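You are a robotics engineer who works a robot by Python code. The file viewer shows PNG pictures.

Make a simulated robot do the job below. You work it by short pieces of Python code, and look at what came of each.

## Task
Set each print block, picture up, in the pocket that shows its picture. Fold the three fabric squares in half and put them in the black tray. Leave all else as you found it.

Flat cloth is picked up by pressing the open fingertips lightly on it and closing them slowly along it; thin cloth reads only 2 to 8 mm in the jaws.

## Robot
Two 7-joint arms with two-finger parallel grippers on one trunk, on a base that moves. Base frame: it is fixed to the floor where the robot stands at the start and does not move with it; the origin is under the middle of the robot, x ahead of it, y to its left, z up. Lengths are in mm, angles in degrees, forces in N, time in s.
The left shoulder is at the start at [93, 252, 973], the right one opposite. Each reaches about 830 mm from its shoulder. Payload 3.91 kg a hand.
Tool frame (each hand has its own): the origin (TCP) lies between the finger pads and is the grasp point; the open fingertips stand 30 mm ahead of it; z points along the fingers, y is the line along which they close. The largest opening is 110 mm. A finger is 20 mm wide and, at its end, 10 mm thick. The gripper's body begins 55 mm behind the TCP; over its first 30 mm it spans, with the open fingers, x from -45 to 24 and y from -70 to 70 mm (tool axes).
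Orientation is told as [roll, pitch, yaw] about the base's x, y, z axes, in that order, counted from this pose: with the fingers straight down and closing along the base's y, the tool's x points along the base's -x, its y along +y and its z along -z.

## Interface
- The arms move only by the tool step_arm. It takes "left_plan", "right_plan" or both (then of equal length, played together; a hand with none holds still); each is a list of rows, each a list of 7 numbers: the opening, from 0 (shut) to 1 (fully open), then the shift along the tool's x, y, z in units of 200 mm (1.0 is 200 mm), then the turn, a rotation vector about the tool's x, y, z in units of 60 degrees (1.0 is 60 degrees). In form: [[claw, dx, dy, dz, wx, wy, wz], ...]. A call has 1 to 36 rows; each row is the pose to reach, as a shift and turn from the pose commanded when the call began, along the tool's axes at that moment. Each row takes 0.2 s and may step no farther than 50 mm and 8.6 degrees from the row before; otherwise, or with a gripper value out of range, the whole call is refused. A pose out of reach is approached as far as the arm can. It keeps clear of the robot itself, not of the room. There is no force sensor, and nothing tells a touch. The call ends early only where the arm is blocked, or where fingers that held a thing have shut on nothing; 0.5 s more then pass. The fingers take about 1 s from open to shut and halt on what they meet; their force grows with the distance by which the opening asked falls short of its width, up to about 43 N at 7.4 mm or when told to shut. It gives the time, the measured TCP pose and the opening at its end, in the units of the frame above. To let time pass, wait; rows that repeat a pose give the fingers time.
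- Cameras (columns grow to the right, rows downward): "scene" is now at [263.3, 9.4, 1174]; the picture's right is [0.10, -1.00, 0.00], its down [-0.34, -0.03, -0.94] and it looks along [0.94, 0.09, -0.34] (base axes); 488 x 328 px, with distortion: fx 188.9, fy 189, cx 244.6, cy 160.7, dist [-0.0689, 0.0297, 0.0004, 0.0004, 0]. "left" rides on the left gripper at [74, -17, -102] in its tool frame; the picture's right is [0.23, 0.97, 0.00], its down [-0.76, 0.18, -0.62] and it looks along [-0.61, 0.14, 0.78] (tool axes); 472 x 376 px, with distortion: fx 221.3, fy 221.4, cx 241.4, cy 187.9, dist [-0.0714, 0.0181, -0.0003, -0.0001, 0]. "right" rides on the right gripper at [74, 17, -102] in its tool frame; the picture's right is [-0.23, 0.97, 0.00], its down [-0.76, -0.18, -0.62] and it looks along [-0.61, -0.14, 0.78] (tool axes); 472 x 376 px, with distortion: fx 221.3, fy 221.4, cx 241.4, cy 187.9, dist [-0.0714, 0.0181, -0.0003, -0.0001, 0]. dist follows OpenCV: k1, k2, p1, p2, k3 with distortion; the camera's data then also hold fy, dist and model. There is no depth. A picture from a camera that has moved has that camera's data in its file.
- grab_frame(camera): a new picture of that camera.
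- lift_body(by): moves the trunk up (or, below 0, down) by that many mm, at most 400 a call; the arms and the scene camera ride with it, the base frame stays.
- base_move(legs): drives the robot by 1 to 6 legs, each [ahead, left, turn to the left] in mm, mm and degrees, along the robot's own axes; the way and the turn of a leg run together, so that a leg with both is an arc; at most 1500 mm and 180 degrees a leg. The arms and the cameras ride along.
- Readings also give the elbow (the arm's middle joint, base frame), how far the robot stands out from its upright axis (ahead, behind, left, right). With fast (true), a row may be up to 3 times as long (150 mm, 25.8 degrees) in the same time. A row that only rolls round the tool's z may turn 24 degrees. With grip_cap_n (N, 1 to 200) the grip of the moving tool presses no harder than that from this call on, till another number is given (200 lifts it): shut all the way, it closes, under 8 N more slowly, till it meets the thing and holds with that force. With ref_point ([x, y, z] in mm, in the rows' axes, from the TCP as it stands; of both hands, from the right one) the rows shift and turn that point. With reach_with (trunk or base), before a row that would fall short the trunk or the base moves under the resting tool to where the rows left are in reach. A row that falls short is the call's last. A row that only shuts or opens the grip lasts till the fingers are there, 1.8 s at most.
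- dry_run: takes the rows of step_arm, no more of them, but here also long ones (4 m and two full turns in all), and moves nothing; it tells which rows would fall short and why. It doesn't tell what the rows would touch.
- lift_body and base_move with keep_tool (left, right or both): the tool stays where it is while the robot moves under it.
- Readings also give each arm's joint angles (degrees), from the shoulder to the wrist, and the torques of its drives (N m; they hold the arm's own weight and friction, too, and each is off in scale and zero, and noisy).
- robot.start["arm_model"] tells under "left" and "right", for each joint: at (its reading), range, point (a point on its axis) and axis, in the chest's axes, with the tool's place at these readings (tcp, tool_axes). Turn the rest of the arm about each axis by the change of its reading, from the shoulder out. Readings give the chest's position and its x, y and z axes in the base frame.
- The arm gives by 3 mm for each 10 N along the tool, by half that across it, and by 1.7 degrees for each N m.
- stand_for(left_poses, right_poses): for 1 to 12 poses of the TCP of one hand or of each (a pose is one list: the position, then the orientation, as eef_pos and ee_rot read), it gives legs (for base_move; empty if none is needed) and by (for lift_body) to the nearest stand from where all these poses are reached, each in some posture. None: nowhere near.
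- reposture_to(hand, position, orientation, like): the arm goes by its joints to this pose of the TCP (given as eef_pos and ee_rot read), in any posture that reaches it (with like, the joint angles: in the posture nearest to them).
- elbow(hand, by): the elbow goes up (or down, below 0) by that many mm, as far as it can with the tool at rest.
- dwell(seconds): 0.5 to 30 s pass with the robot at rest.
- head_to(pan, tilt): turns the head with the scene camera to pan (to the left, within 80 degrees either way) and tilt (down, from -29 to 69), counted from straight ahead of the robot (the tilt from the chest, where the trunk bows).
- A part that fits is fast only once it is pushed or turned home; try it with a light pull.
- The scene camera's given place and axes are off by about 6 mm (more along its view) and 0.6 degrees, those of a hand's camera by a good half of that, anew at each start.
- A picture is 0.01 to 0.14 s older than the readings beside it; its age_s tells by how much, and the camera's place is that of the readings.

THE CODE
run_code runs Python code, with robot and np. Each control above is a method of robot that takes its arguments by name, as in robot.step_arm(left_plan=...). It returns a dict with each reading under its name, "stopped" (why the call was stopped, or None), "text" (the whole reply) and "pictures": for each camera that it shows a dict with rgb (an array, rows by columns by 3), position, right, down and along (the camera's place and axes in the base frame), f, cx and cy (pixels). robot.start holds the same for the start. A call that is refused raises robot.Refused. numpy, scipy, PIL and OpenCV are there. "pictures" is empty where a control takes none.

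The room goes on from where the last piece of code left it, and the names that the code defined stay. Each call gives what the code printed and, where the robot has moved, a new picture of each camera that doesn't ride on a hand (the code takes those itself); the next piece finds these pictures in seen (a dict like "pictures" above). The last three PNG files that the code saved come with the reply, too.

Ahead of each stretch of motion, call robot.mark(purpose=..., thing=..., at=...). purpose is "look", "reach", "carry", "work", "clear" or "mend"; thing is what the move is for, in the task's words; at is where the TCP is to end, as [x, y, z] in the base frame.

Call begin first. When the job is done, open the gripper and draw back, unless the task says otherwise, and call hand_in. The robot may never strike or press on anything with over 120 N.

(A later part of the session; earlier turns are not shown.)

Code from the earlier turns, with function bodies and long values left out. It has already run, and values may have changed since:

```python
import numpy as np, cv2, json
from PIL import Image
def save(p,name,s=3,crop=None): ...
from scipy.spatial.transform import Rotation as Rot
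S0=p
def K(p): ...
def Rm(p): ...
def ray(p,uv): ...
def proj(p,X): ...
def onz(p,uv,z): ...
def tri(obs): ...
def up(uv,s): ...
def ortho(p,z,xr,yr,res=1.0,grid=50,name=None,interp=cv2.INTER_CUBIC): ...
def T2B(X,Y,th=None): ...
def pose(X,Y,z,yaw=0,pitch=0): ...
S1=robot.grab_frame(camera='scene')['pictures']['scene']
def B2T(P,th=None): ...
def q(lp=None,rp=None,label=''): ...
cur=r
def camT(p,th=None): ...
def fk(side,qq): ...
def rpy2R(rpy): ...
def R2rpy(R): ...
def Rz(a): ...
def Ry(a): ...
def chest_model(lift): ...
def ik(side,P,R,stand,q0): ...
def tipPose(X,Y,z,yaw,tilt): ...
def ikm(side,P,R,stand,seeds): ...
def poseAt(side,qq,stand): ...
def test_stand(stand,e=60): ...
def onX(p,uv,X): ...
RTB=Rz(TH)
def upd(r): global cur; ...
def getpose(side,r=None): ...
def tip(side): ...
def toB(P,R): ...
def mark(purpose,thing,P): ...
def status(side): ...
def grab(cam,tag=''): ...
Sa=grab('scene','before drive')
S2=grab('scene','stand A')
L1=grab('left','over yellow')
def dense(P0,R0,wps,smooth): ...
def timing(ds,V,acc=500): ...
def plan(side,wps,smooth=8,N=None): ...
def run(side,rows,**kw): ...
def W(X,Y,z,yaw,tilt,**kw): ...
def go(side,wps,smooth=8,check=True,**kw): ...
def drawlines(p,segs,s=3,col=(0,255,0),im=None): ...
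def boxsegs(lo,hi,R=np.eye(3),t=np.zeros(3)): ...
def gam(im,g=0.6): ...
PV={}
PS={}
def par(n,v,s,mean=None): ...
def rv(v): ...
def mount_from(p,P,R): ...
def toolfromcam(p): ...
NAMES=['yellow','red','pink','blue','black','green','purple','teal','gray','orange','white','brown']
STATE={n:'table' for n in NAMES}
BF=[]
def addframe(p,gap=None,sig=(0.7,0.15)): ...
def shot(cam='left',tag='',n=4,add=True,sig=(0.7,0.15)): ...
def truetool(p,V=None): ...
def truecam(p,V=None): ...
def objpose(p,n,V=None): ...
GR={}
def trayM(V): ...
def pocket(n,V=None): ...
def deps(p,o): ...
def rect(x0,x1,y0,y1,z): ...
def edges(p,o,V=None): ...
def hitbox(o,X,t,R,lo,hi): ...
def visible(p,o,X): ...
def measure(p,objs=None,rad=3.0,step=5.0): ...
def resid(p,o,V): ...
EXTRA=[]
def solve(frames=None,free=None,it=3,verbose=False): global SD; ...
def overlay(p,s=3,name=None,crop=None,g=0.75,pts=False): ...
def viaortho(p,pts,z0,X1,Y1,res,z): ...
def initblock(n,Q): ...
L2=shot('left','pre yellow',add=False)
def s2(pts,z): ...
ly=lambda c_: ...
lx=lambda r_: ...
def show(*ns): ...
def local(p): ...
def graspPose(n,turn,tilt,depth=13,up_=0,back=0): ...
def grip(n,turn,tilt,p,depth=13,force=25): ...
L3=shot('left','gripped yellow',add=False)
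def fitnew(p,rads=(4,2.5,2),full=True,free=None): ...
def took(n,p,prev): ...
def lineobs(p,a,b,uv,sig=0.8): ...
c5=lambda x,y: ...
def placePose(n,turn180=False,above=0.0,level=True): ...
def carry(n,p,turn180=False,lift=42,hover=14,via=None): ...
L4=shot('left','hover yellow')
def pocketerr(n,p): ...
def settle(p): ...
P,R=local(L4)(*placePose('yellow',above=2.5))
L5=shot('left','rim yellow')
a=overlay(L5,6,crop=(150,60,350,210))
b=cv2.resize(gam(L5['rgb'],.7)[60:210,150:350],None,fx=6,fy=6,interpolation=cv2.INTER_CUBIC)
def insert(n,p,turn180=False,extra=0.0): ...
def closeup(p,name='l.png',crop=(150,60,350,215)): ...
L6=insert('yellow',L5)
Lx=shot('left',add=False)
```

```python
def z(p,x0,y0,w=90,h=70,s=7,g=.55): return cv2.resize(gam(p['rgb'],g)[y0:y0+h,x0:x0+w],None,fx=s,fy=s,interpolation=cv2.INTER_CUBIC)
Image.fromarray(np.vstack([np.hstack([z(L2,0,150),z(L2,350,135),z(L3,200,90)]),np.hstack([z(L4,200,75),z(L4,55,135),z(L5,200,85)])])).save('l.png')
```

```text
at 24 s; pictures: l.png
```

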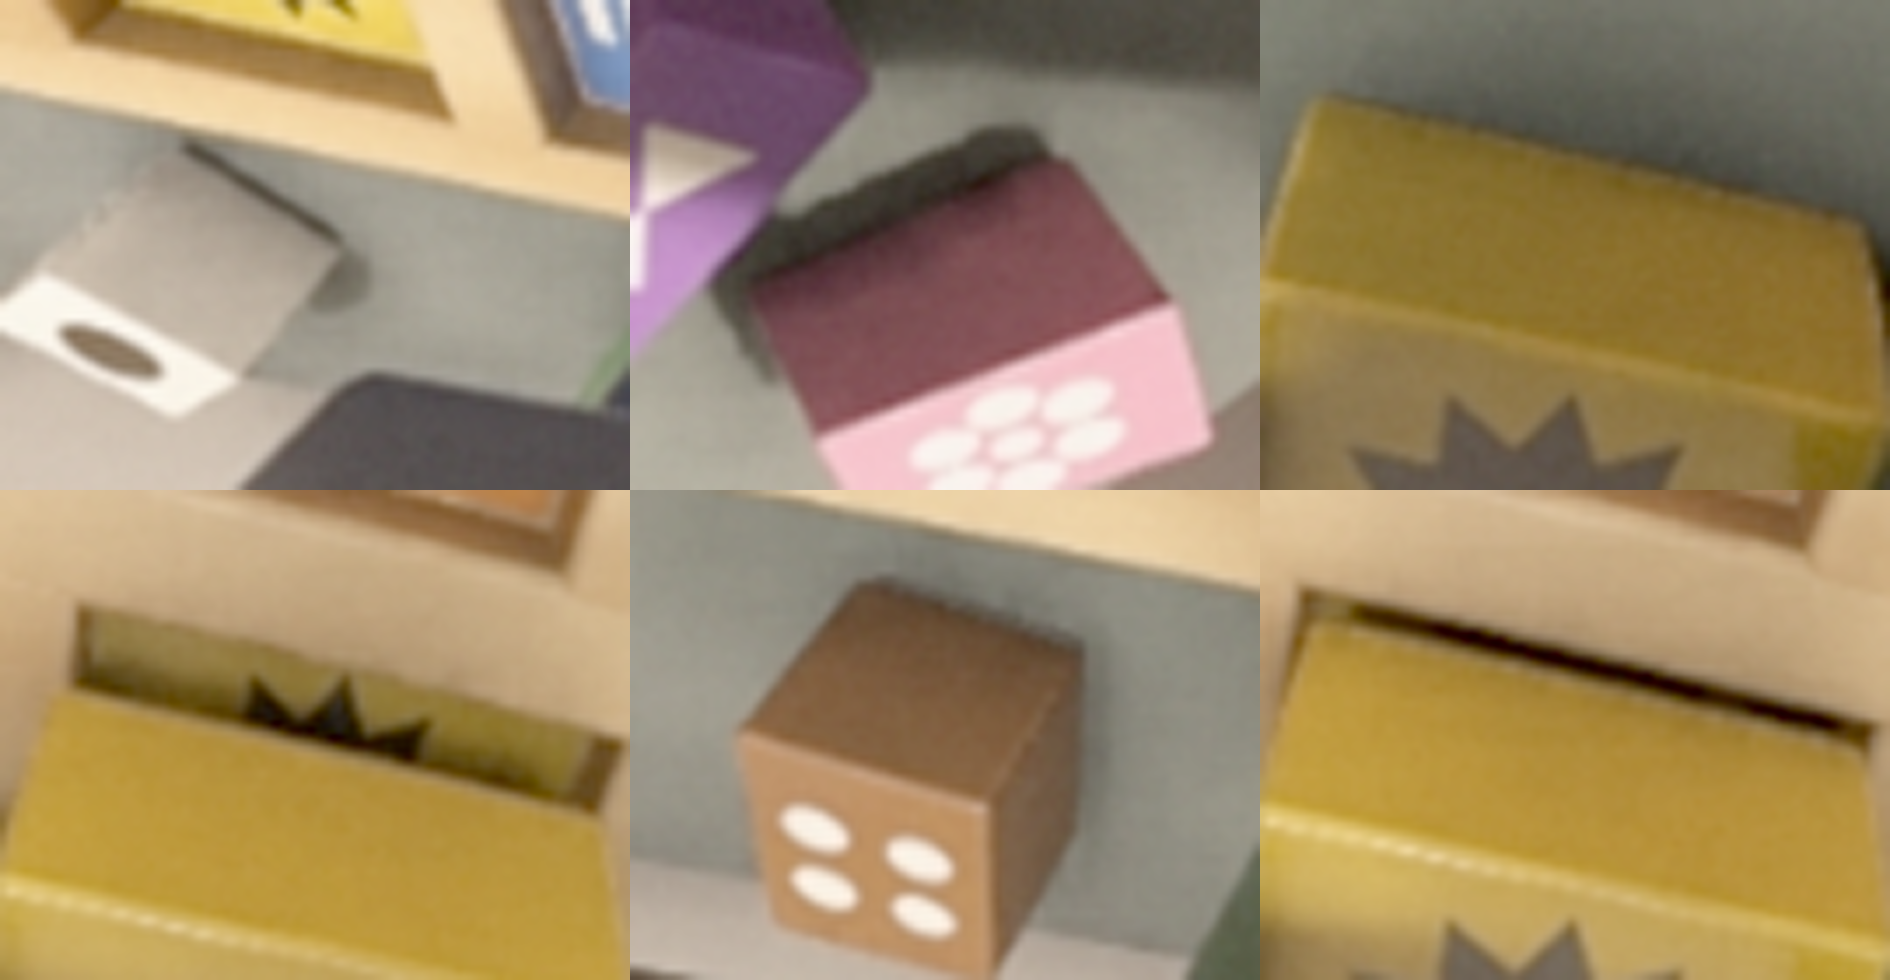

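```python
c=truecam(L4); P,R=truetool(L4)
print('table back edge',onz(c,up([(5,537),(200,563),(395,588),(620,628),(1075,692)],3),PV['zt'][0]-2))
c1=truecam(L1); print(onz(c1,up([(450,628),(600,650),(730,670),(900,697),(10,560)],3),PV['zt'][0]-2))
for uv in [(152,612),(1230,778),(1348,958),(0,820)]:
    d=R.T@ray(c,up(uv,3))[0]; o=R.T@(c['position']-P)
    print(uv,'z=-55',o+d*(-55-o[2])/d[2],' x=24',o+d*(24-o[0])/d[0])
# wall from the poster, scene views before and after the drive
cs=truecam(S2)
def sc(p): 
    q_=dict(p); q_['cam']='scene'; q_['id']='f2'; return truecam(q_)
for n,a,b,c_ in [('sun',(815,366),(429,121),(816,321)),('dot',(775,418),(408,194),(765,375)),('flower',(720,368),(310,144),(701,321)),('tl',(677,297),(187,42),(643,241))]:
    print(n,tri([(sc(camT(S0)),up(a,3)),(sc(camT(S1)),up(b,3)),(cs,up(c_,3))]))
for n in NAMES: print(n,PV['t_'+n],SD['t_'+n] if 't_'+n in SD else '',PV['d_'+n])
Sx=shot('scene',add=False); a=cv2.resize(gam(Sx['rgb'])[70:200,230:488],None,fx=6,fy=6,interpolation=cv2.INTER_CUBIC); Image.fromarray(a).save('s.png')
save(Sa,'s2.png',6,(170,0,320,170))
```

```text
table back edge [[ 979.82 -497.84  902.99]
 [ 972.4  -421.11  902.99]
 [ 964.34 -344.17  902.99]
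 [ 963.05 -254.98  902.99]
 [ 950.57  -53.15  902.99]]
[[ 974.14 -168.25  902.99]
 [ 971.82  -83.06  902.99]
 [ 971.36   -6.61  902.99]
 [ 972.6   100.68  902.99]
 [ 979.93 -411.62  902.99]]
(152, 612) z=-55 [ 21.66 -56.04 -55.  ]  x=24 [ 24.   -54.06 -56.98]
(1230, 778) z=-55 [ 21.98  56.59 -55.  ]  x=24 [ 24.    53.71 -56.73]
(1348, 958) z=-55 [-19.86 116.07 -55.  ]  x=24 [ 24.   53.7 -75.3]
(0, 820) z=-55 [-24.   -88.98 -55.  ]  x=24 [ 24.   -51.17 -76.25]
sun (array([ 985.64, -235.29, 1072.52]), [array([-0.1,  0.2]), array([-0.1, -0.4]), array([0.1, 0.2])])
dot (array([ 978.83, -182.97, 1005.94]), [array([-0.1,  0.2]), array([-0.2, -0.3]), array([0.2, 0.2])])
flower (array([ 980.18, -110.82, 1072.73]), [array([0. , 0.1]), array([-0.1, -0.2]), array([-0.1,  0. ])])
tl (array([ 975.27,  -59.05, 1160.35]), [array([0.1, 0. ]), array([-0.7, -0.2]), array([0.2, 0.2])])
yellow [753.66 -53.47   4.91]  [46.18 51.88 -0.47]
red [837.61 -40.08  27.84]  [45.5  31.25  0.43]
pink [770.37 125.97 -33.37]  [45.46 36.25 -0.64]
blue [926.17 -52.54  47.64]  [45.3  23.28  0.03]
black [ 927.03 -119.94   -3.59]  [45.4  39.47 -1.25]
green [ 921.99 -191.85  -32.35]  [45.38 27.63  0.21]
purple [749.96  46.79  91.86]  [29.61 47.6   0.08]
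teal [812.16  30.53   0.86]  [29.57 21.51 -0.1 ]
gray [919.01  19.44 -32.08]  [29.36 40.16  0.37]
orange [915.04 115.67 104.43]  [29.52 36.2   0.4 ]
white [ 910.81 -278.2   -49.21]  [29.34 23.5   0.42]
brown [ 919.64 -365.08   78.71]  [29.34 42.11  0.21]
at 24 s; pictures: s.png, s2.png
```

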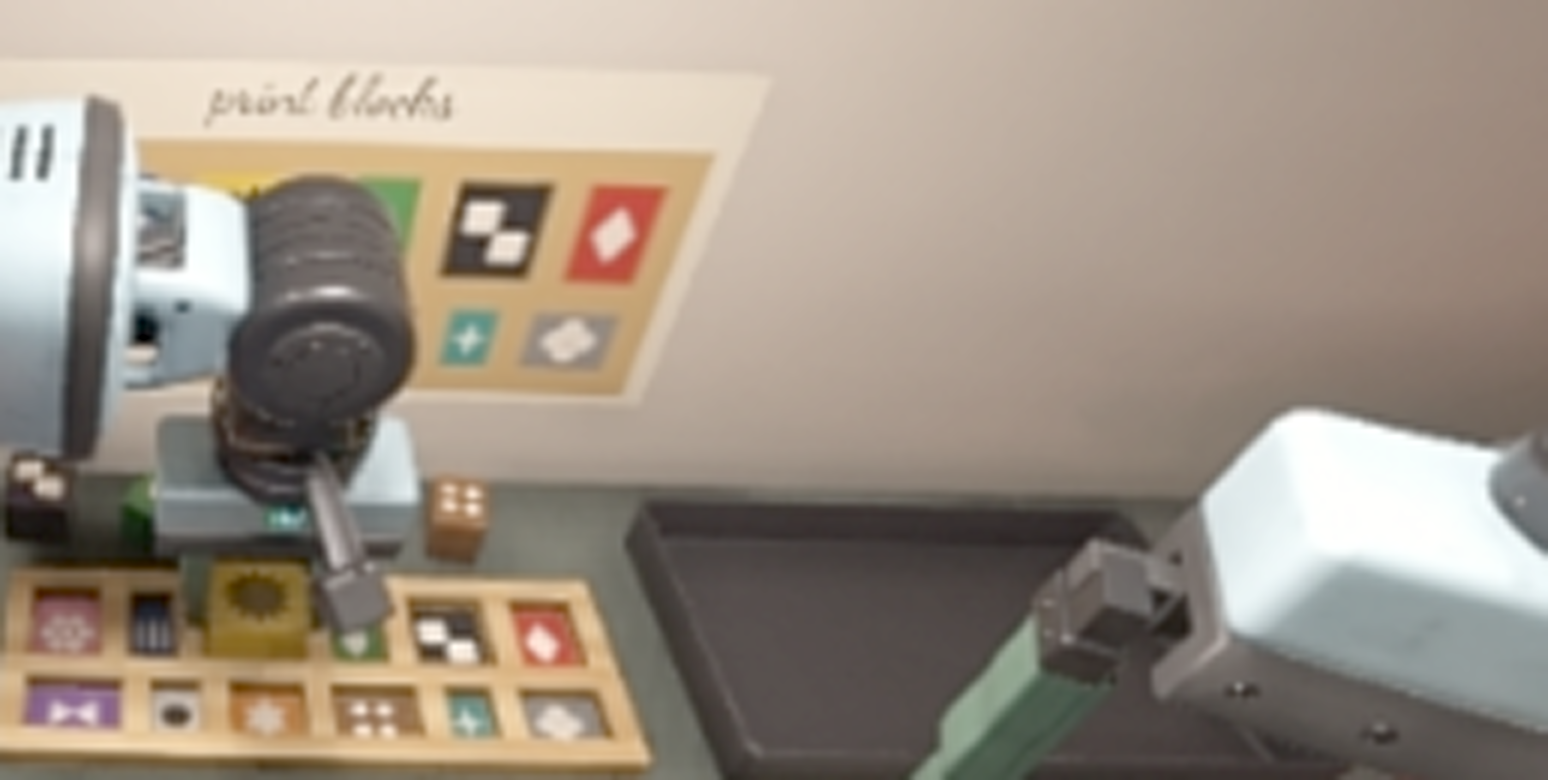

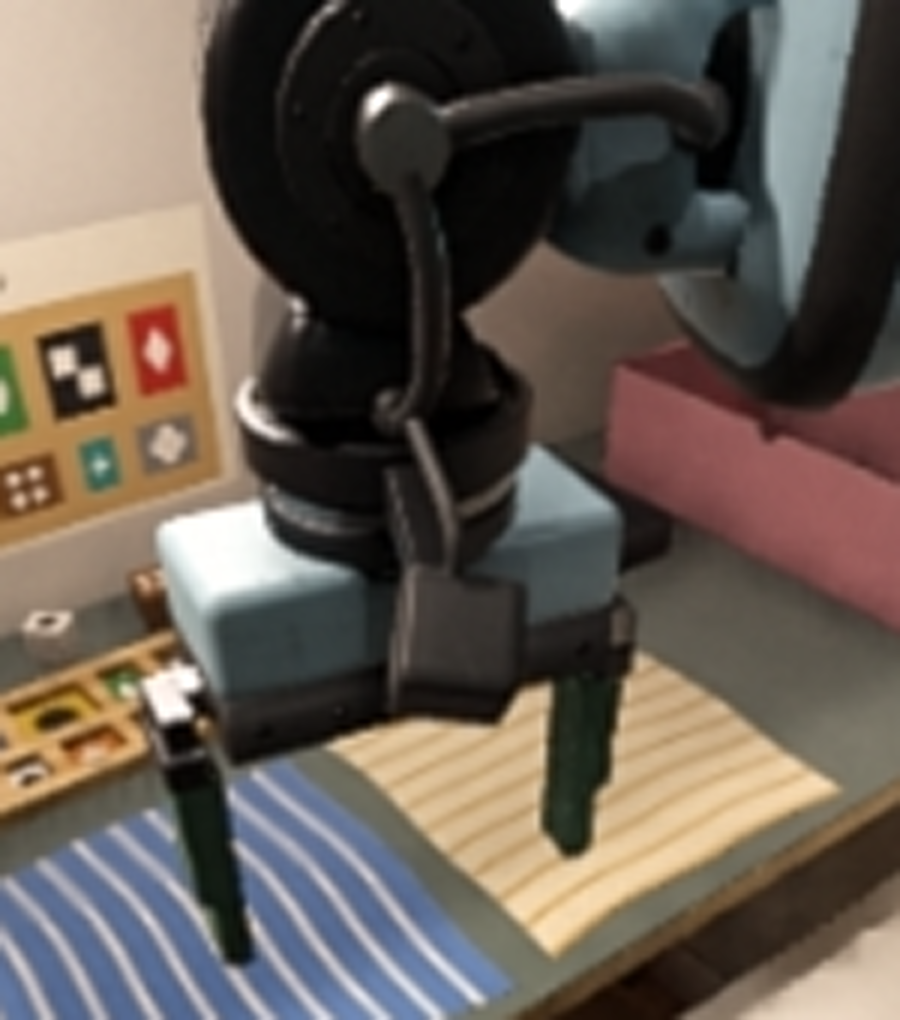

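```python
SEAT=7.2
def assume(P,R,side='left'):
    cur[side+'_eef_pos']=list(RTB@np.array(P)); cur[side+'_ee_rot']=list(R2rpy(RTB@R))
def release(n,p,low=0.0):
    g=cur['left_finger_gap']+6.5; P,R=p['tool']
    mark('clear',n+' print block',P+[0,0,25])
    run('left',[[g/110,0,0,0,0,0,0]])
    t,Rb=objpose(p,n); STATE[n]='pocket'
    par('p_'+n,[t[0],t[1],np.degrees(np.arctan2(Rb[1,0],Rb[0,0])),PV['trayz'][1]-SEAT],[2,2,3,3])
    q_=shot('left','released '+n); PV[q_['id']][:]=PV[p['id']]; fitnew(q_,rads=(2.5,2),full=False,free=['p_'+n])
    print('released',cur['left_finger_gap'],'tool moved',q_['tool'][0]-P); pocketerr(n,q_); settle(q_)
    return q_
def reach(n,turn,tilt,depth=12.5,stop=None,margin=16,zc=957,force=25,v=220,back=0):
    P0,R0=getpose('left'); P,R=graspPose(n,turn,tilt,depth,back=back)
    wd=PV['d_'+n][1] if turn%180==0 else PV['d_'+n][0]
    w=[dict(P=[P0[0],P0[1],zc+30*(-R0[2,2])],R=R0,v=110),dict(P=[P[0],P[1],zc+30*(-R[2,2])],R=R,v=v,gap=wd+margin)]
    mark('reach',n+' print block',P)
    if stop is not None:
        w[-1]['P'][2]=P[2]+stop; rows=plan('left',w,7)
    else:
        w.append(dict(P=P,R=R,v=80)); rows=plan('left',w,7); rows.append([0.0]+rows[-1][1:])
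    d=robot.dry_run(left_plan=rows); assert d['text'].startswith('every row'),d['text']
    run('left',rows,grip_cap_n=force); status('left')
    if stop is None: print('track',getpose('left')[0]-P)
L7=release('yellow',L6); closeup(L7,'l0.png')
```

```text
["left joints allow a turn about the tool's z of: [260.0, -80.0]"]
released 58.1 tool moved [ 0.13 -0.44 -3.18]
yellow underside vs pocket mouth [-0.32  0.19 -6.55] angles [ 0.    0.   -0.12]
at 24 s; pictures: scene, l0.png
```

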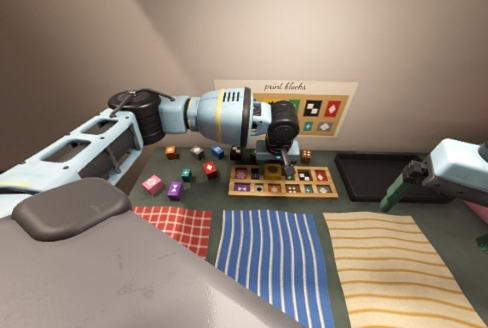

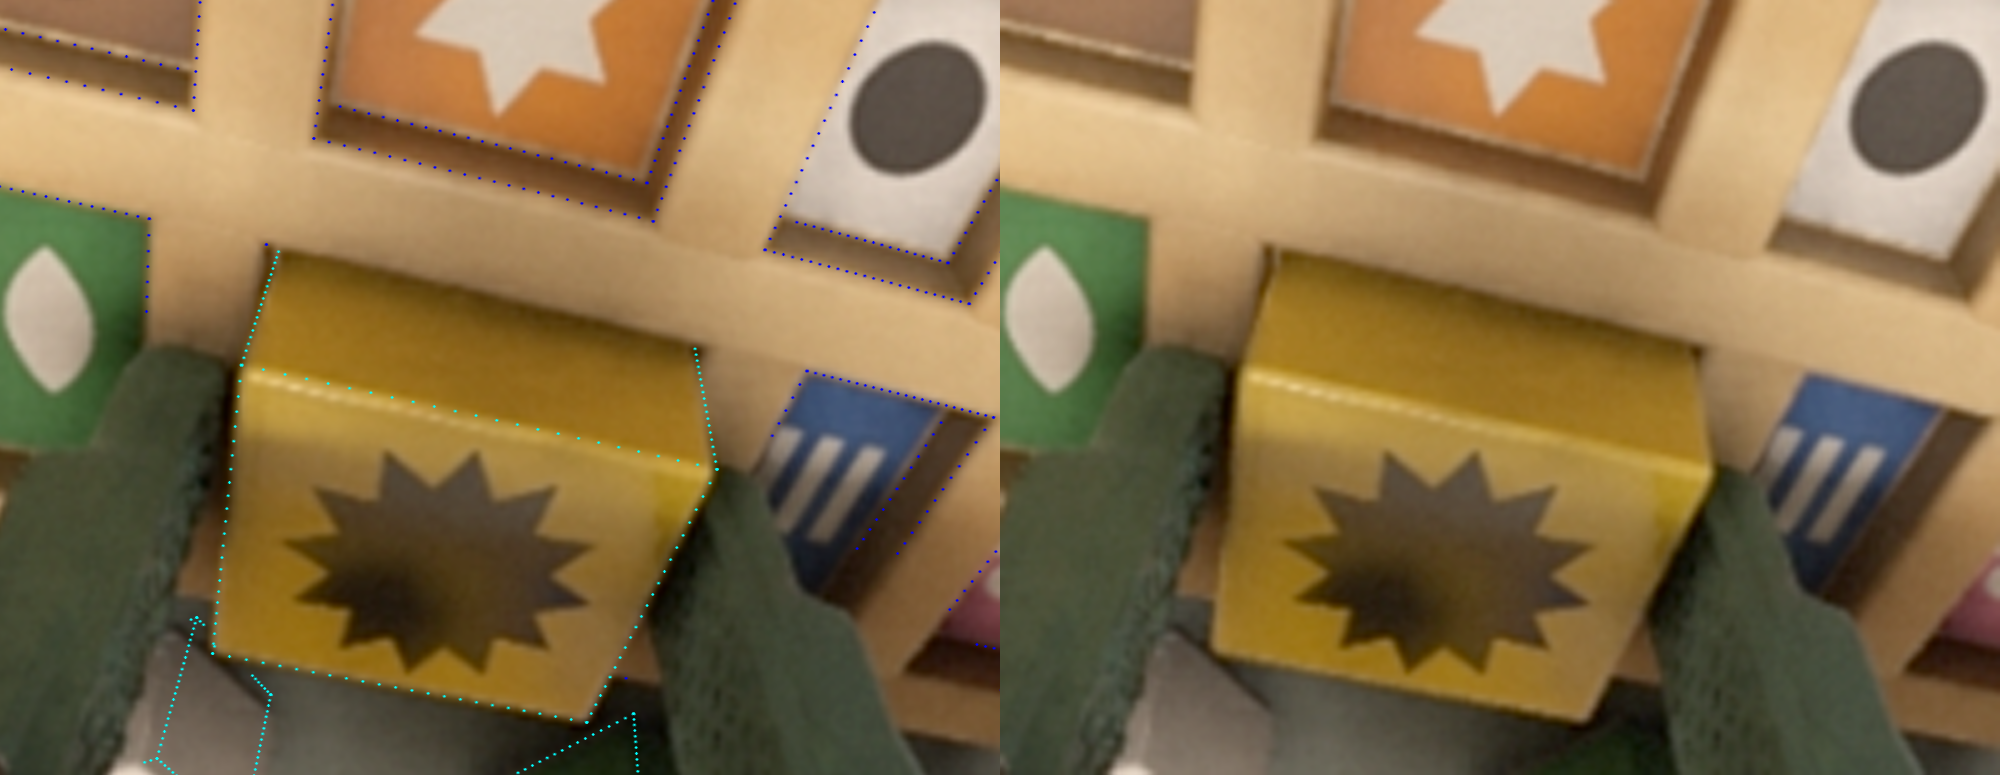

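```python
Q=onz(truecam(L2),up([(46,273),(238,381),(177,418)],7)+[0,150],PV['zt'][0]+PV['h'][0]); print(Q,np.linalg.norm(np.diff(Q,axis=0),axis=1))
u=Q[1]-Q[0]; PV['t_white'][:]=[*(Q[0]+Q[2])[:2]/2,np.degrees(np.arctan2(u[1],u[0]))]; print(PV['t_white'])
for rad in (3,2):
    for p_ in BF: measure(p_,['white'],rad=rad)
    solve(free={'t_white'},it=2)
print(PV['t_white'])
reach('green',0,25,stop=26)
L8=shot('left','pre green'); fitnew(L8); show(L8['id'],'t_green','t_white','t_black','mleft','zt'); overlay(L8,3,'l.png');
```

```text
[[ 894.68 -277.71  935.7 ]
 [ 916.62 -257.67  935.7 ]
 [ 933.9  -274.42  935.7 ]] [29.71 24.07]
[ 914.29 -276.06   42.42]
[ 913.47 -275.96   43.29]
["left joints allow a turn about the tool's z of: [220.0, -130.0]"]
left t 26.0 tip [ 924.2 -193.   949.2] rpy [ -0.2 -24.8 -32. ] gap 43.8 q [105.4, 47.2, -91.1, 97.0, 67.6, -68.7, 49.6] elbow [ 750.  149. 1174.] chest [320.2, -84.2, 1201.8]
n 5071 med 0.27 step 0.62
f8 [ 0.62 -0.25 -0.53 -0.   -0.   -0.01] +- [0.4  0.5  0.34 0.08 0.1  0.07]
t_green [ 921.97 -191.81  -31.97] +- [0.87 0.42 0.33]
t_white [ 913.98 -275.94   44.16] +- [0.88 0.54 1.16]
t_black [ 927.13 -119.76   -3.42] +- [0.96 0.45 0.29]
mleft [ 1.1   0.24  6.08  0.28 -0.33 -0.04] +- [0.34 0.54 1.09 0.08 0.11 0.1 ]
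zt [904.34] +- [1.05]
at 26 s; pictures: scene, l.png
```

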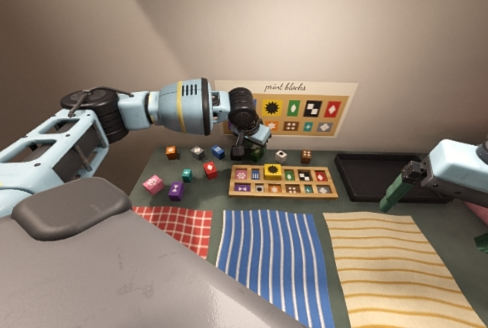

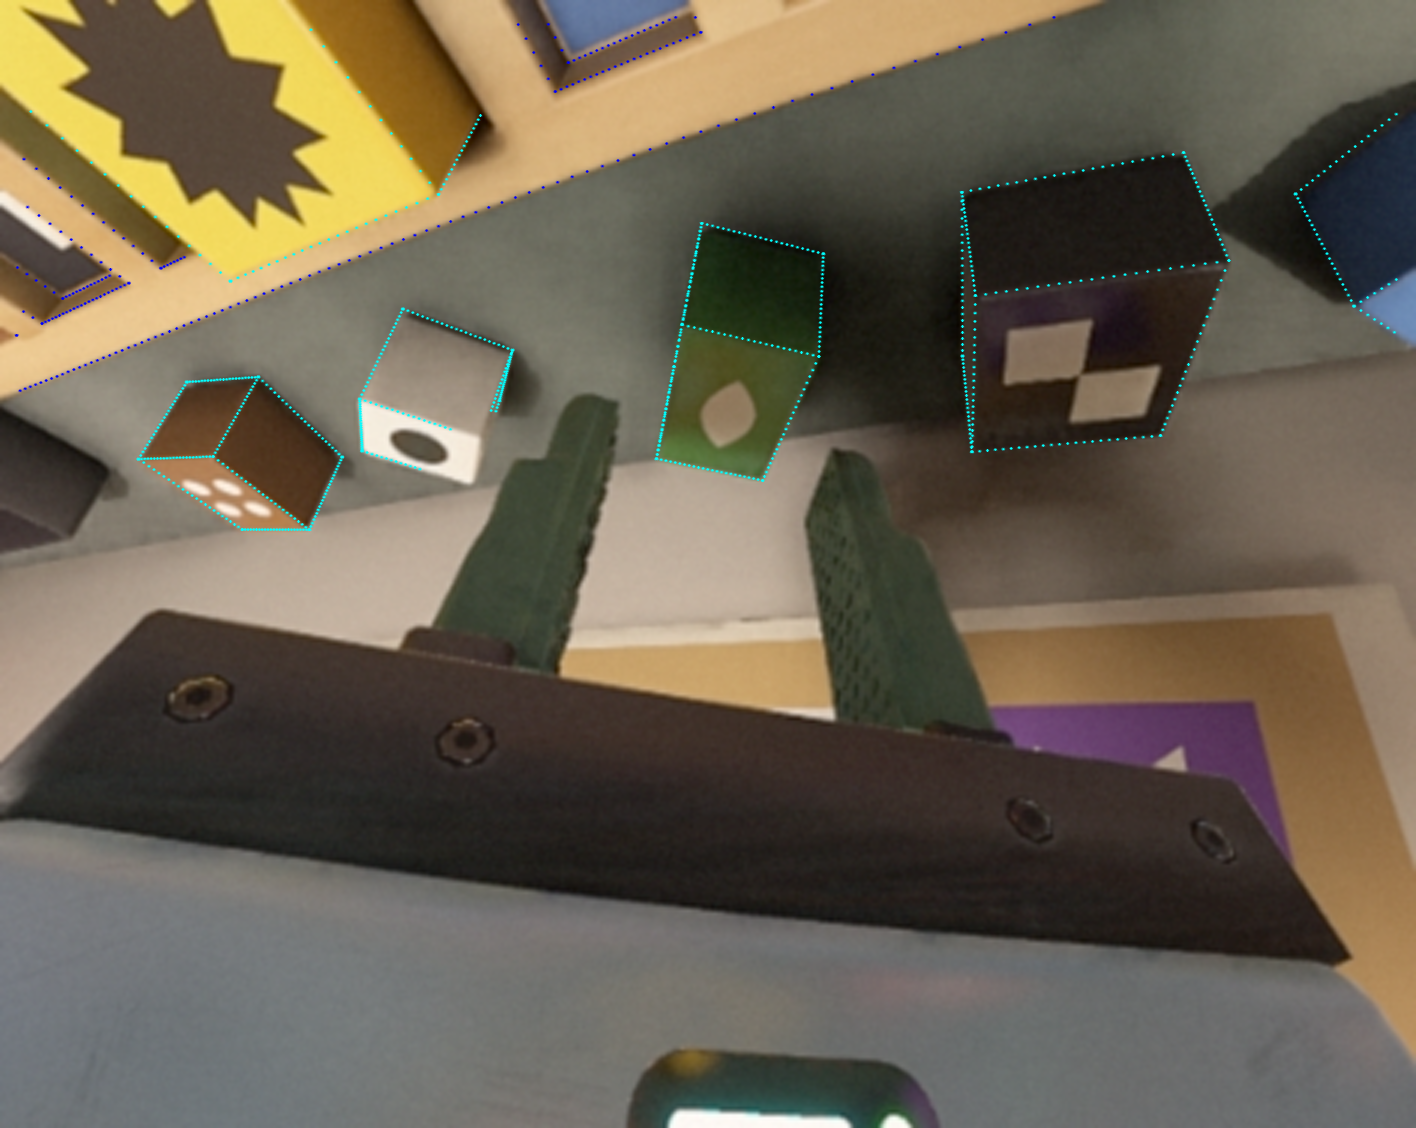

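```python
print('wall',onz(truecam(L8),up([(5,568),(470,490),(800,438),(1390,352)],3),PV['zt'][0]-2))
def boxdist(X,t,R,lo,hi):
    a=(X-t)@R; return np.linalg.norm(np.maximum(np.maximum(np.array(lo)-a,a-np.array(hi)),0),axis=1)
def gridpts(lo,hi,n=(3,3,3)): return np.array(np.meshgrid(*[np.linspace(a,b,k) for a,b,k in zip(lo,hi,n)])).reshape(3,-1).T
def clearance(rows,held=None,ignore=()):
    P0,R0=getpose('left'); A=np.vstack([[cur['left_finger_gap']/110,0,0,0,0,0,0],rows]); out={}
    st={'state':STATE}
    boxes={n:(*objpose(st,n),[-PV['d_'+n][0]/2,-PV['d_'+n][1]/2,-30],[PV['d_'+n][0]/2,PV['d_'+n][1]/2,0]) for n in NAMES if STATE[n]!='hand' and n not in ignore}
    r_=PV['rows'];y_=PV['touter']; boxes['tray']=(*trayM(PV),[r_[0],y_[0],-16],[r_[5],y_[1],0]); boxes['wall']=(np.array([972.,0,0]),np.eye(3),[0,-2000,0],[100,2000,2000])
    for s in np.arange(0,len(A)-1+1e-6,0.2):
        i=min(int(s),len(A)-2); a=A[i]+(A[i+1]-A[i])*(s-i); P=P0+R0@a[1:4]*200; R=R0@rv(a[4:]*60)
        g=(cur['left_finger_gap'] if (held or A[i+1][0]==0) else a[0]*110)/2
        if not held and A[i+1][0]==0: g=A[i][0]*55
        parts={'fing':np.vstack([gridpts([-10,sg*g,5],[10,sg*(g+10),30],(5,2,4)) for sg in (1,-1)]+[gridpts([-11,sg*g,-55],[11,sg*(g+18),5],(3,2,4)) for sg in (1,-1)]),'body':np.vstack([gridpts([-45,-57,-110],[24,57,-55],(3,9,2)),gridpts([58,-38,-130],[95,4,-88])])}
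        if held:
            d=PV['d_'+held]; ga=PV['g_'+held]; parts['blk']=gridpts([-d[0]/2,-d[1]/2,-32.5],[d[0]/2,d[1]/2,0],(8,8,3))@(GR[held]@rv(ga[3:])).T+ga[:3]
        for k,X in parts.items():
            X=X@R.T+P
            for n,b in boxes.items():
                dd=boxdist(X,*b).min()
                if dd<out.get((k,n),(9e9,))[0]: out[(k,n)]=(round(float(dd),1),round(float(s),1))
    return {k:v for k,v in out.items() if v[0]<12}
def carry(n,p,turn180=False,lift=54,hover=13,via=None,dry=False,smooth=7,minclear=3.5):
    settle(p); P0,R0=getpose('left'); P,R=placePose(n,turn180,hover)
    zc=max(P0[2]+lift,P[2]+12)
    w=[dict(P=[P0[0],P0[1],zc],R=R0,v=130)]+(via or [])+[dict(P=[P[0],P[1],zc],R=R,v=220),dict(P=P,R=R,v=70)]
    rows=plan('left',w,smooth); cl=clearance(rows,n); print(len(rows),'rows; clearance',cl)
    d=robot.dry_run(left_plan=rows); assert d['text'].startswith('every row'),d['text']
    if dry: return
    assert all(v[0]>=minclear for v in cl.values())
    mark('carry',n+' print block',placePose(n,turn180,-SEAT)[0])
    run('left',rows); status('left')
    q_=shot('left','hover '+n); fitnew(q_,free=['g_'+n]); show(q_['id'],'g_'+n); pocketerr(n,q_); return q_
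def insert(n,p,turn180=False):
    settle(p)
    Pa,Ra=local(p)(*placePose(n,turn180,4.0)); P,R=local(p)(*placePose(n,turn180,-SEAT))
    P0,R0=getpose('left'); w=[dict(P=P,R=R,v=28)]
    if P0[2]>Pa[2]+4: w=[dict(P=Pa+[0,0,2],R=Ra,v=35)]+w
    rows=plan('left',w,1.0); print('clearance',{k:v for k,v in clearance(rows,n).items() if k!=('blk','tray')})
    run('left',rows)
    q_=shot('left','seated '+n); PV[q_['id']][:]=PV[p['id']]
    fitnew(q_,rads=(2.5,2),full=False); print('track',q_['tool'][0]-P,'f',PV[q_['id']]); q_['err']=pocketerr(n,q_)
    return q_
SEAT=7.0
def centred(n): EXTRA.append((['g_'+n],lambda V:V['g_'+n][1:2]/0.5))
settle(L8); grip('green',0,25,L8,12.5)
L9=shot('left','gripped green',add=False); took('green',L9,L8); centred('green'); closeup(L9,'l0.png')
carry('green',L9,dry=True)
```

```text
wall [[ 979.47 -703.8   902.34]
 [ 975.46 -321.59  902.34]
 [ 974.15 -190.47  902.34]
 [ 972.3   -41.14  902.34]]
["left joints allow a turn about the tool's z of: [230.0, -130.0]"]
left t 27.9 tip [ 924.1 -192.6  922.8] rpy [  0.1 -25.2 -32. ] gap 27.0 q [102.5, 46.9, -91.8, 96.5, 64.5, -66.3, 50.8] elbow [ 750.  148. 1161.] chest [320.2, -84.3, 1201.8]
n 5533 med 0.27 step 0.13
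in hand: tool-frame top middle [-4.14 -0.03 17.67  0.09 -0.16 -1.01]  fingertip depth 12.9
10 rows; clearance {('fing', 'yellow'): (8.0, 10.0)}
at 28 s; pictures: scene, l0.png
```

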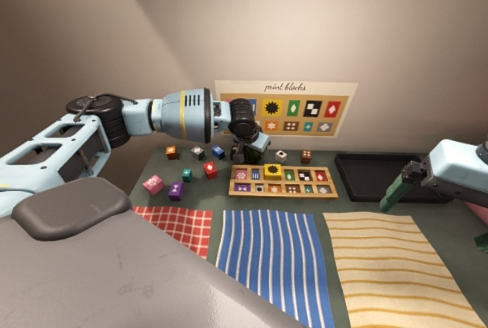

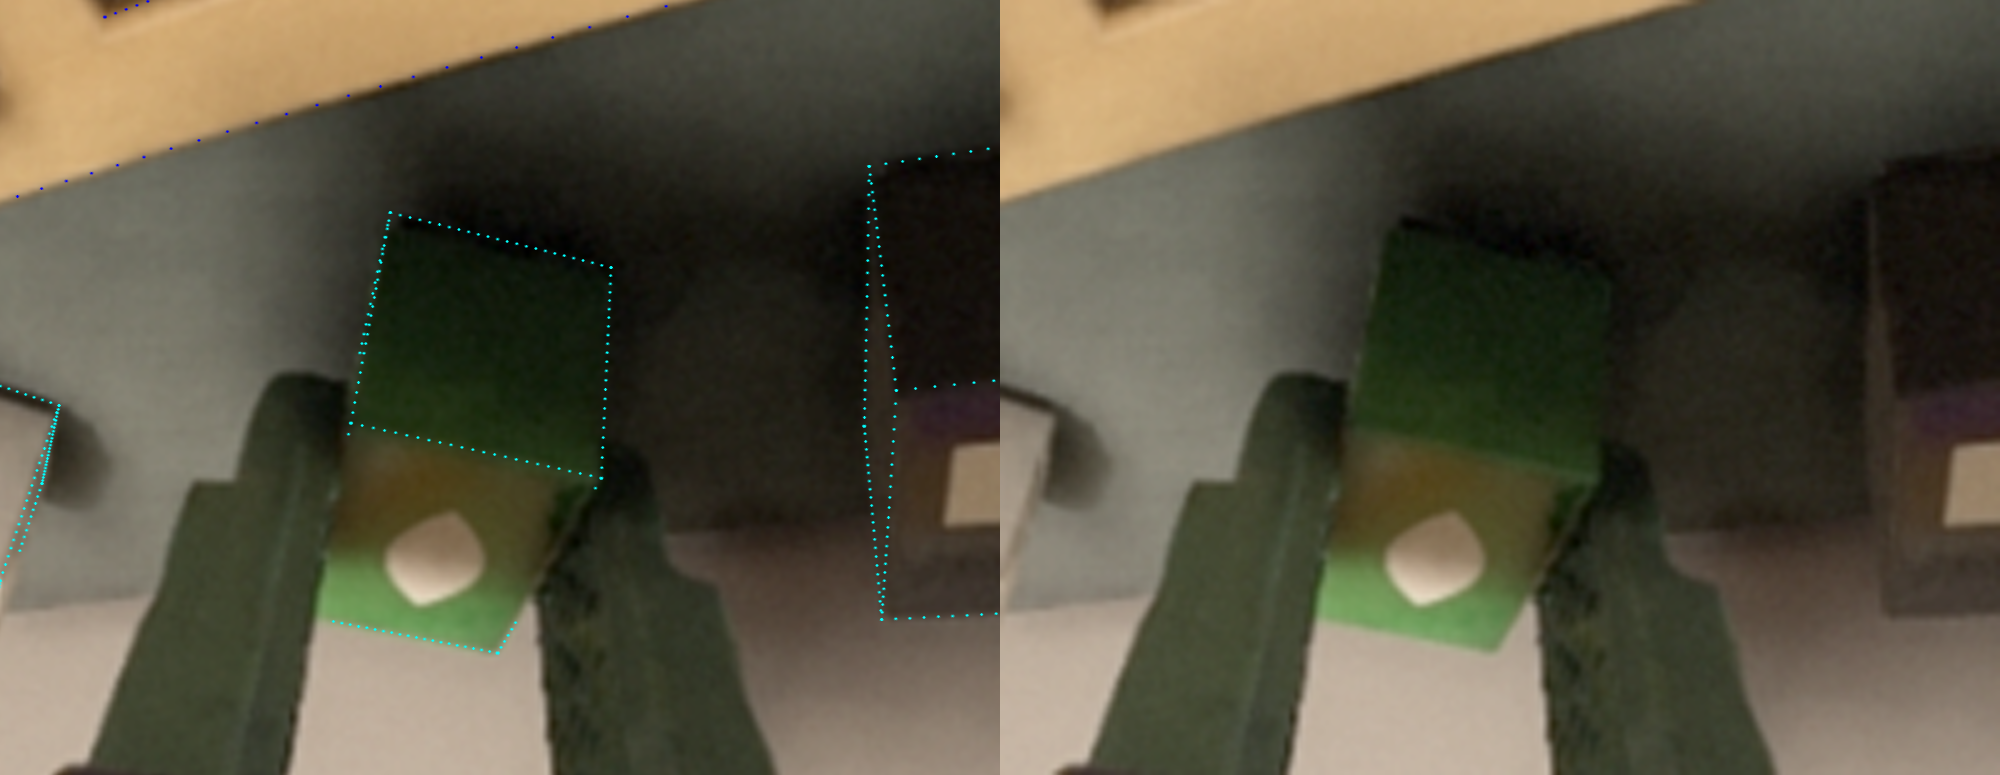

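```python
_measure0=measure
def measure(p,objs=None,rad=3.0,step=5.0):
    _measure0(p,objs,rad,step); dropbottom(p)
def dropbottom(p):
    for o in list(p['obs']):
        if o.startswith('K'): continue
        ei=p['obs'][o][0]; k=~((ei>=4)&(ei<8))
        if k.any(): p['obs'][o]=tuple(a[k] for a in p['obs'][o])
        else: del p['obs'][o]
par('h',30,0.01)
for n in NAMES: PS['d_'+n][2]=0.15; PV['d_'+n][2]=0
for p_ in BF: dropbottom(p_)
solve(it=2)
for p_ in BF: measure(p_,rad=2)
solve(it=2,verbose=True); show('zt','trayz','clr','mleft','g_green','p_yellow'); pocketerr('yellow',L6); pocketerr('yellow',L7); pocketerr('yellow',L5)
L10=carry('green',L9); overlay(L10,3,'l.png');
```

```text
n 4902 med 0.25 step 0.1
zt [905.45] +- [0.89]
trayz [13.15  9.73] +- [0.14 0.08]
clr [2.62] +- [0.14]
mleft [ 1.18  0.09  6.45  0.24 -0.38  0.02] +- [0.32 0.52 0.93 0.07 0.11 0.09]
g_green [-4.42 -0.05 18.11  0.06 -0.21 -1.17] +- [0.66 0.29 1.05 0.37 0.32 0.72]
p_yellow [ 833.1  -241.05    0.92    3.17] +- [0.63 0.34 0.22 0.21]
yellow underside vs pocket mouth [ 0.33  0.35 -7.01] angles [-0.01 -0.38 -0.01]
yellow underside vs pocket mouth [-0.39  0.35 -6.57] angles [0.   0.   0.28]
yellow underside vs pocket mouth [0.13 0.31 2.93] angles [-0.09 -0.14 -0.1 ]
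10 rows; clearance {('fing', 'yellow'): (7.4, 10.0), ('blk', 'tray'): (10.6, 10.0)}
["left joints allow a turn about the tool's z of: [280.0, -100.0]"]
left t 30.3 tip [ 836.4 -297.2  949.1] rpy [  0.2 -25.1   1.3] gap 27.0 q [106.8, 22.8, -92.9, 93.2, 61.7, -90.5, 100.3] elbow [ 758.    7. 1172.] chest [320.7, -84.5, 1200.7]
n 5649 med 0.27 step 0.04
f10 [-0.18 -0.06 -0.18 -0.03 -0.1  -0.07] +- [0.37 0.34 0.28 0.06 0.07 0.06]
g_green [-4.3  -0.32 17.94  0.1  -0.17 -0.84] +- [0.61 0.25 0.97 0.35 0.29 0.52]
green underside vs pocket mouth [ 0.88 -0.27 13.37] angles [ 0.19 -0.15 -0.12]
at 30 s; pictures: scene, l.png
```

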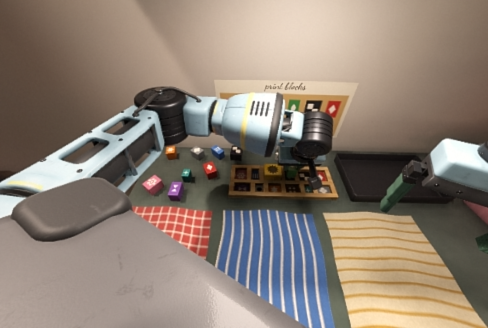

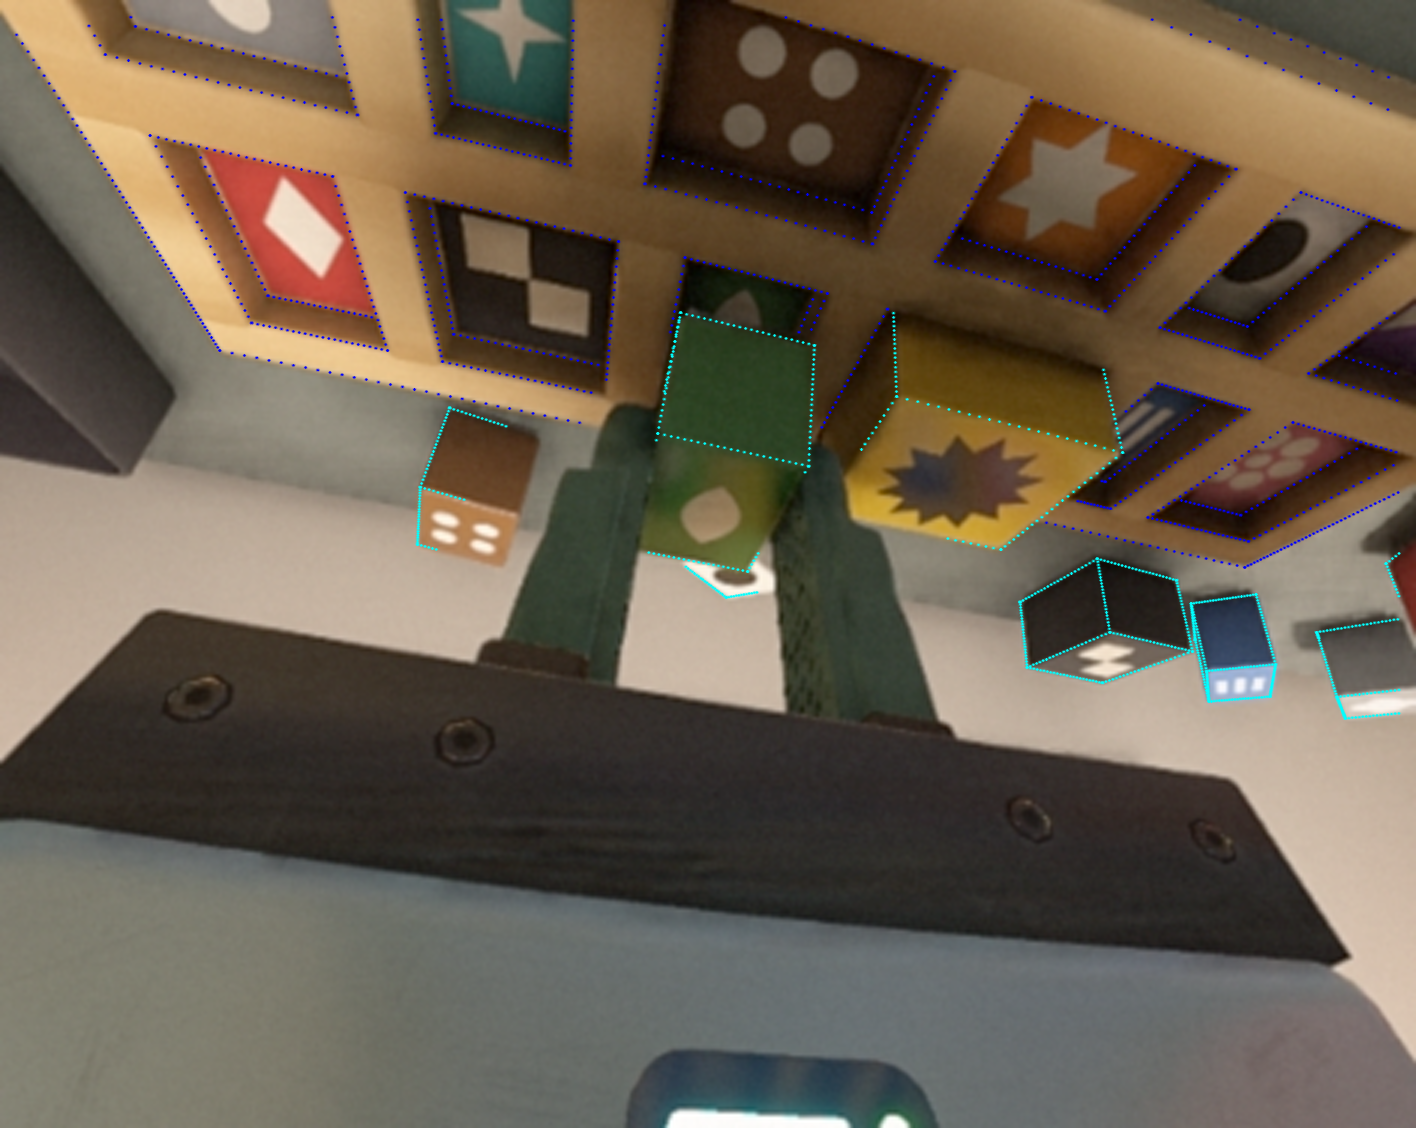

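```python
SEAT=6.8
L11=insert('green',L10); closeup(L11)
```

```text
clearance {('fing', 'yellow'): (5.3, 4.0), ('fing', 'tray'): (6.5, 4.0)}
["left joints allow a turn about the tool's z of: [280.0, -130.0]"]
track [ 0.44 -0.19 -0.11] f [-0.36 -0.1  -0.09 -0.03 -0.08 -0.08]
green underside vs pocket mouth [ 0.09 -0.25 -6.87] angles [-0.09  0.22  0.25]
at 31 s; pictures: scene, l.png
```

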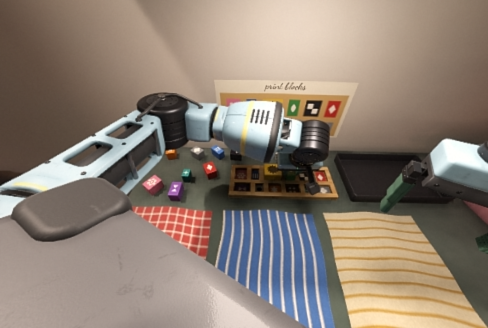

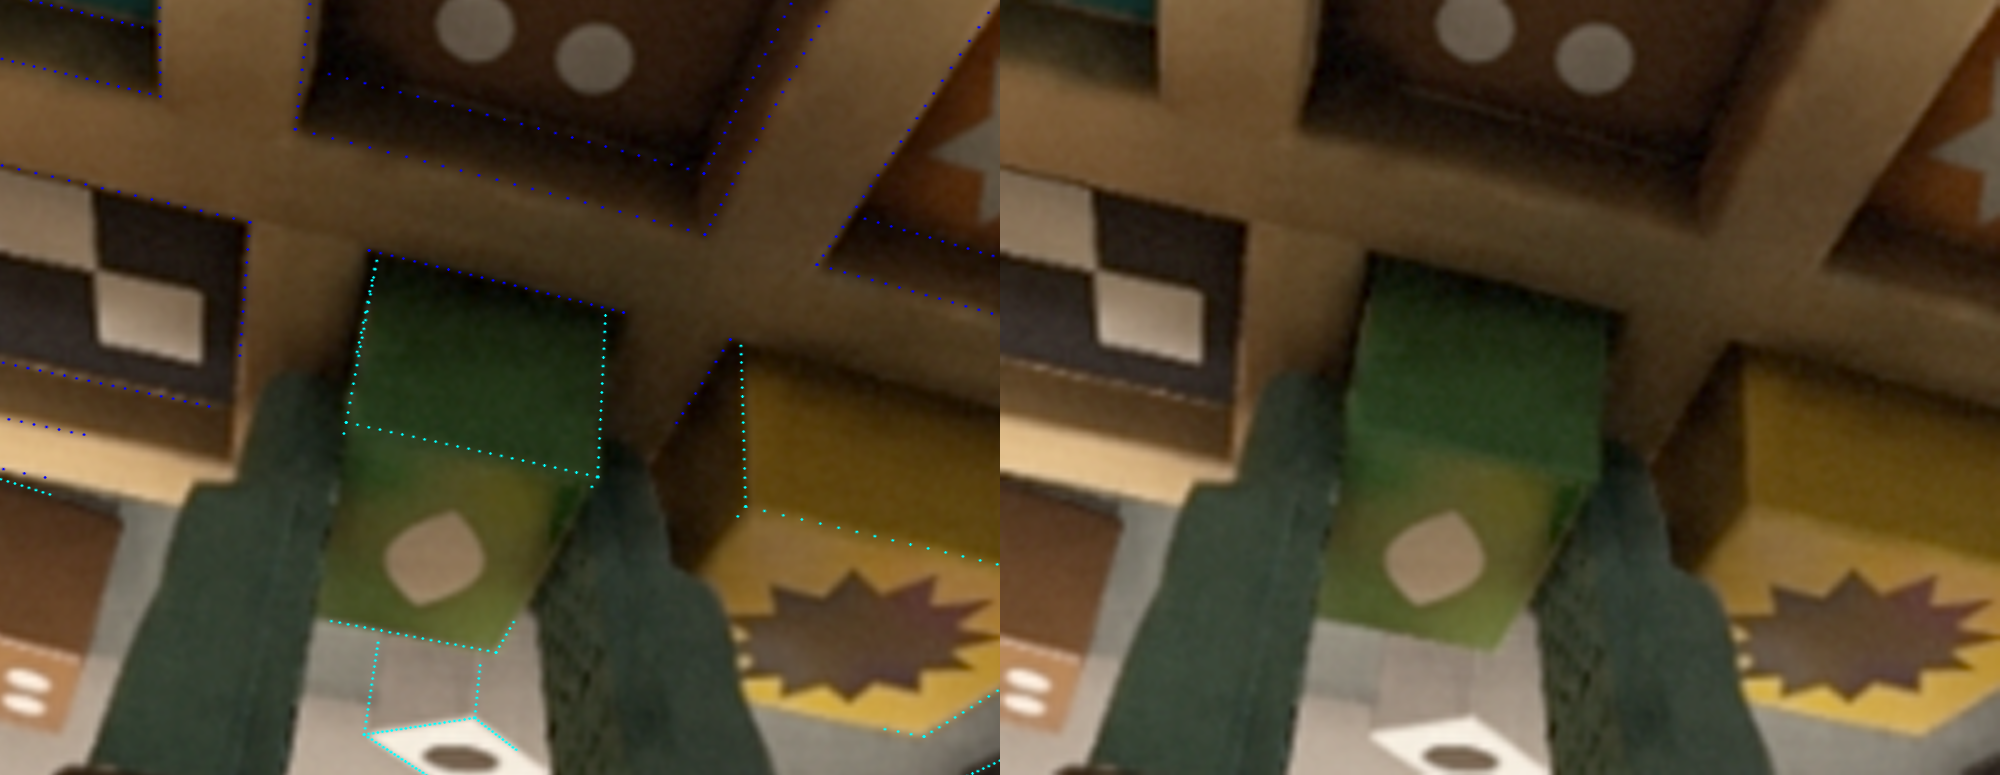

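```python
def release(n,p,dg=5.0):
    g=cur['left_finger_gap']+dg; P,R=p['tool']
    mark('clear',n+' print block',P)
    run('left',[[g/110,0,0,0,0,0,0]])
    t,Rb=objpose(p,n); STATE[n]='pocket'
    par('p_'+n,[t[0],t[1],np.degrees(np.arctan2(Rb[1,0],Rb[0,0])),PV['trayz'][1]-SEAT],[2,2,3,3])
    q_=shot('left','released '+n); PV[q_['id']][:]=PV[p['id']]; fitnew(q_,rads=(2.5,2),full=False,free=['p_'+n])
    print('released',cur['left_finger_gap'],'tool moved',q_['tool'][0]-P); pocketerr(n,q_); settle(q_)
    return q_
def pick(n,turn,tilt,depth=12.5,margin=16,zc=960,force=25,v=220,back=0,dry=False,via=None):
    P0,R0=getpose('left'); P,R=graspPose(n,turn,tilt,depth,back=back)
    wd=PV['d_'+n][1] if turn%180==0 else PV['d_'+n][0]
    w=[dict(P=[P0[0],P0[1],zc+30*(-R0[2,2])],R=R0,v=110)]+(via or [])+[dict(P=[P[0],P[1],zc+30*(-R[2,2])],R=R,v=v),dict(P=P,R=R,v=80)]
    w[1]['gap']=wd+margin
    rows=plan('left',w,6)
    cl=clearance(rows); print(len(rows),'rows; clearance',cl)
    rows.append([0.0]+rows[-1][1:])
    d=robot.dry_run(left_plan=rows); assert d['text'].startswith('every row'),d['text']
    if dry: return
    assert all(v_[0]>=3.5 or v_[1]<3 for v_ in cl.values())
    mark('reach',n+' print block',P)
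    run('left',rows,grip_cap_n=force); status('left'); print('track',getpose('left')[0]-P)
    prev=BF[-1]; q_=shot('left','gripped '+n,add=False); prev2=dict(prev); prev2['id']='zero'; par('zero',np.zeros(6),1)
    took(n,q_,prev2); centred(n)
    assert abs(cur['left_finger_gap']-wd)<3
    return q_
L12=release('green',L11)
L13=pick('black',0,18); closeup(L13,'l0.png')
L14=carry('black',L13); overlay(L14,3,'l.png');
```

```text
["left joints allow a turn about the tool's z of: [280.0, -130.0]"]
released 32.1 tool moved [-0.11 -0.12  0.1 ]
green underside vs pocket mouth [-0.74 -0.34 -6.73] angles [0.   0.   0.62]
10 rows; clearance {('fing', 'yellow'): (0.6, 1.2), ('fing', 'blue'): (5.0, 10.0), ('fing', 'black'): (8.0, 10.0), ('fing', 'green'): (1.7, 0.0), ('fing', 'tray'): (6.4, 0.0)}
["left joints allow a turn about the tool's z of: [250.0, -100.0]"]
left t 35.5 tip [ 929.1 -119.4  923.1] rpy [ -0.1 -17.9  -3.4] gap 39.1 q [103.1, 50.6, -90.7, 96.0, 67.7, -78.4, 72.4] elbow [ 744.  168. 1165.] chest [320.3, -84.2, 1201.7]
track [ 0.48  0.58 -0.04]
n 7348 med 0.3 step 0.02
in hand: tool-frame top middle [-1.97 -0.12 17.53  0.08 -0.23 -0.51]  fingertip depth 12.5
11 rows; clearance {('fing', 'blue'): (11.6, 0.0), ('fing', 'green'): (7.5, 11.0), ('blk', 'tray'): (10.6, 11.0)}
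["left joints allow a turn about the tool's z of: [260.0, -80.0]"]
left t 38.1 tip [ 836.6 -347.1  948.2] rpy [ -0.  -17.8   1.1] gap 39.1 q [106.6, 14.2, -90.7, 77.6, 68.9, -88.4, 92.7] elbow [ 745.  -41. 1172.] chest [320.5, -84.7, 1201.2]
n 7911 med 0.31 step 0.06
f14 [ 0.47 -0.08 -0.02  0.09 -0.08  0.01] +- [0.3  0.31 0.22 0.06 0.08 0.05]
g_black [-2.07 -0.11 17.54  0.   -0.19 -0.64] +- [0.51 0.22 0.84 0.32 0.25 0.41]
black underside vs pocket mouth [ 0.39  0.05 12.24] angles [ 0.21 -0.18 -0.43]
at 38 s; pictures: scene, l0.png, l.png
```

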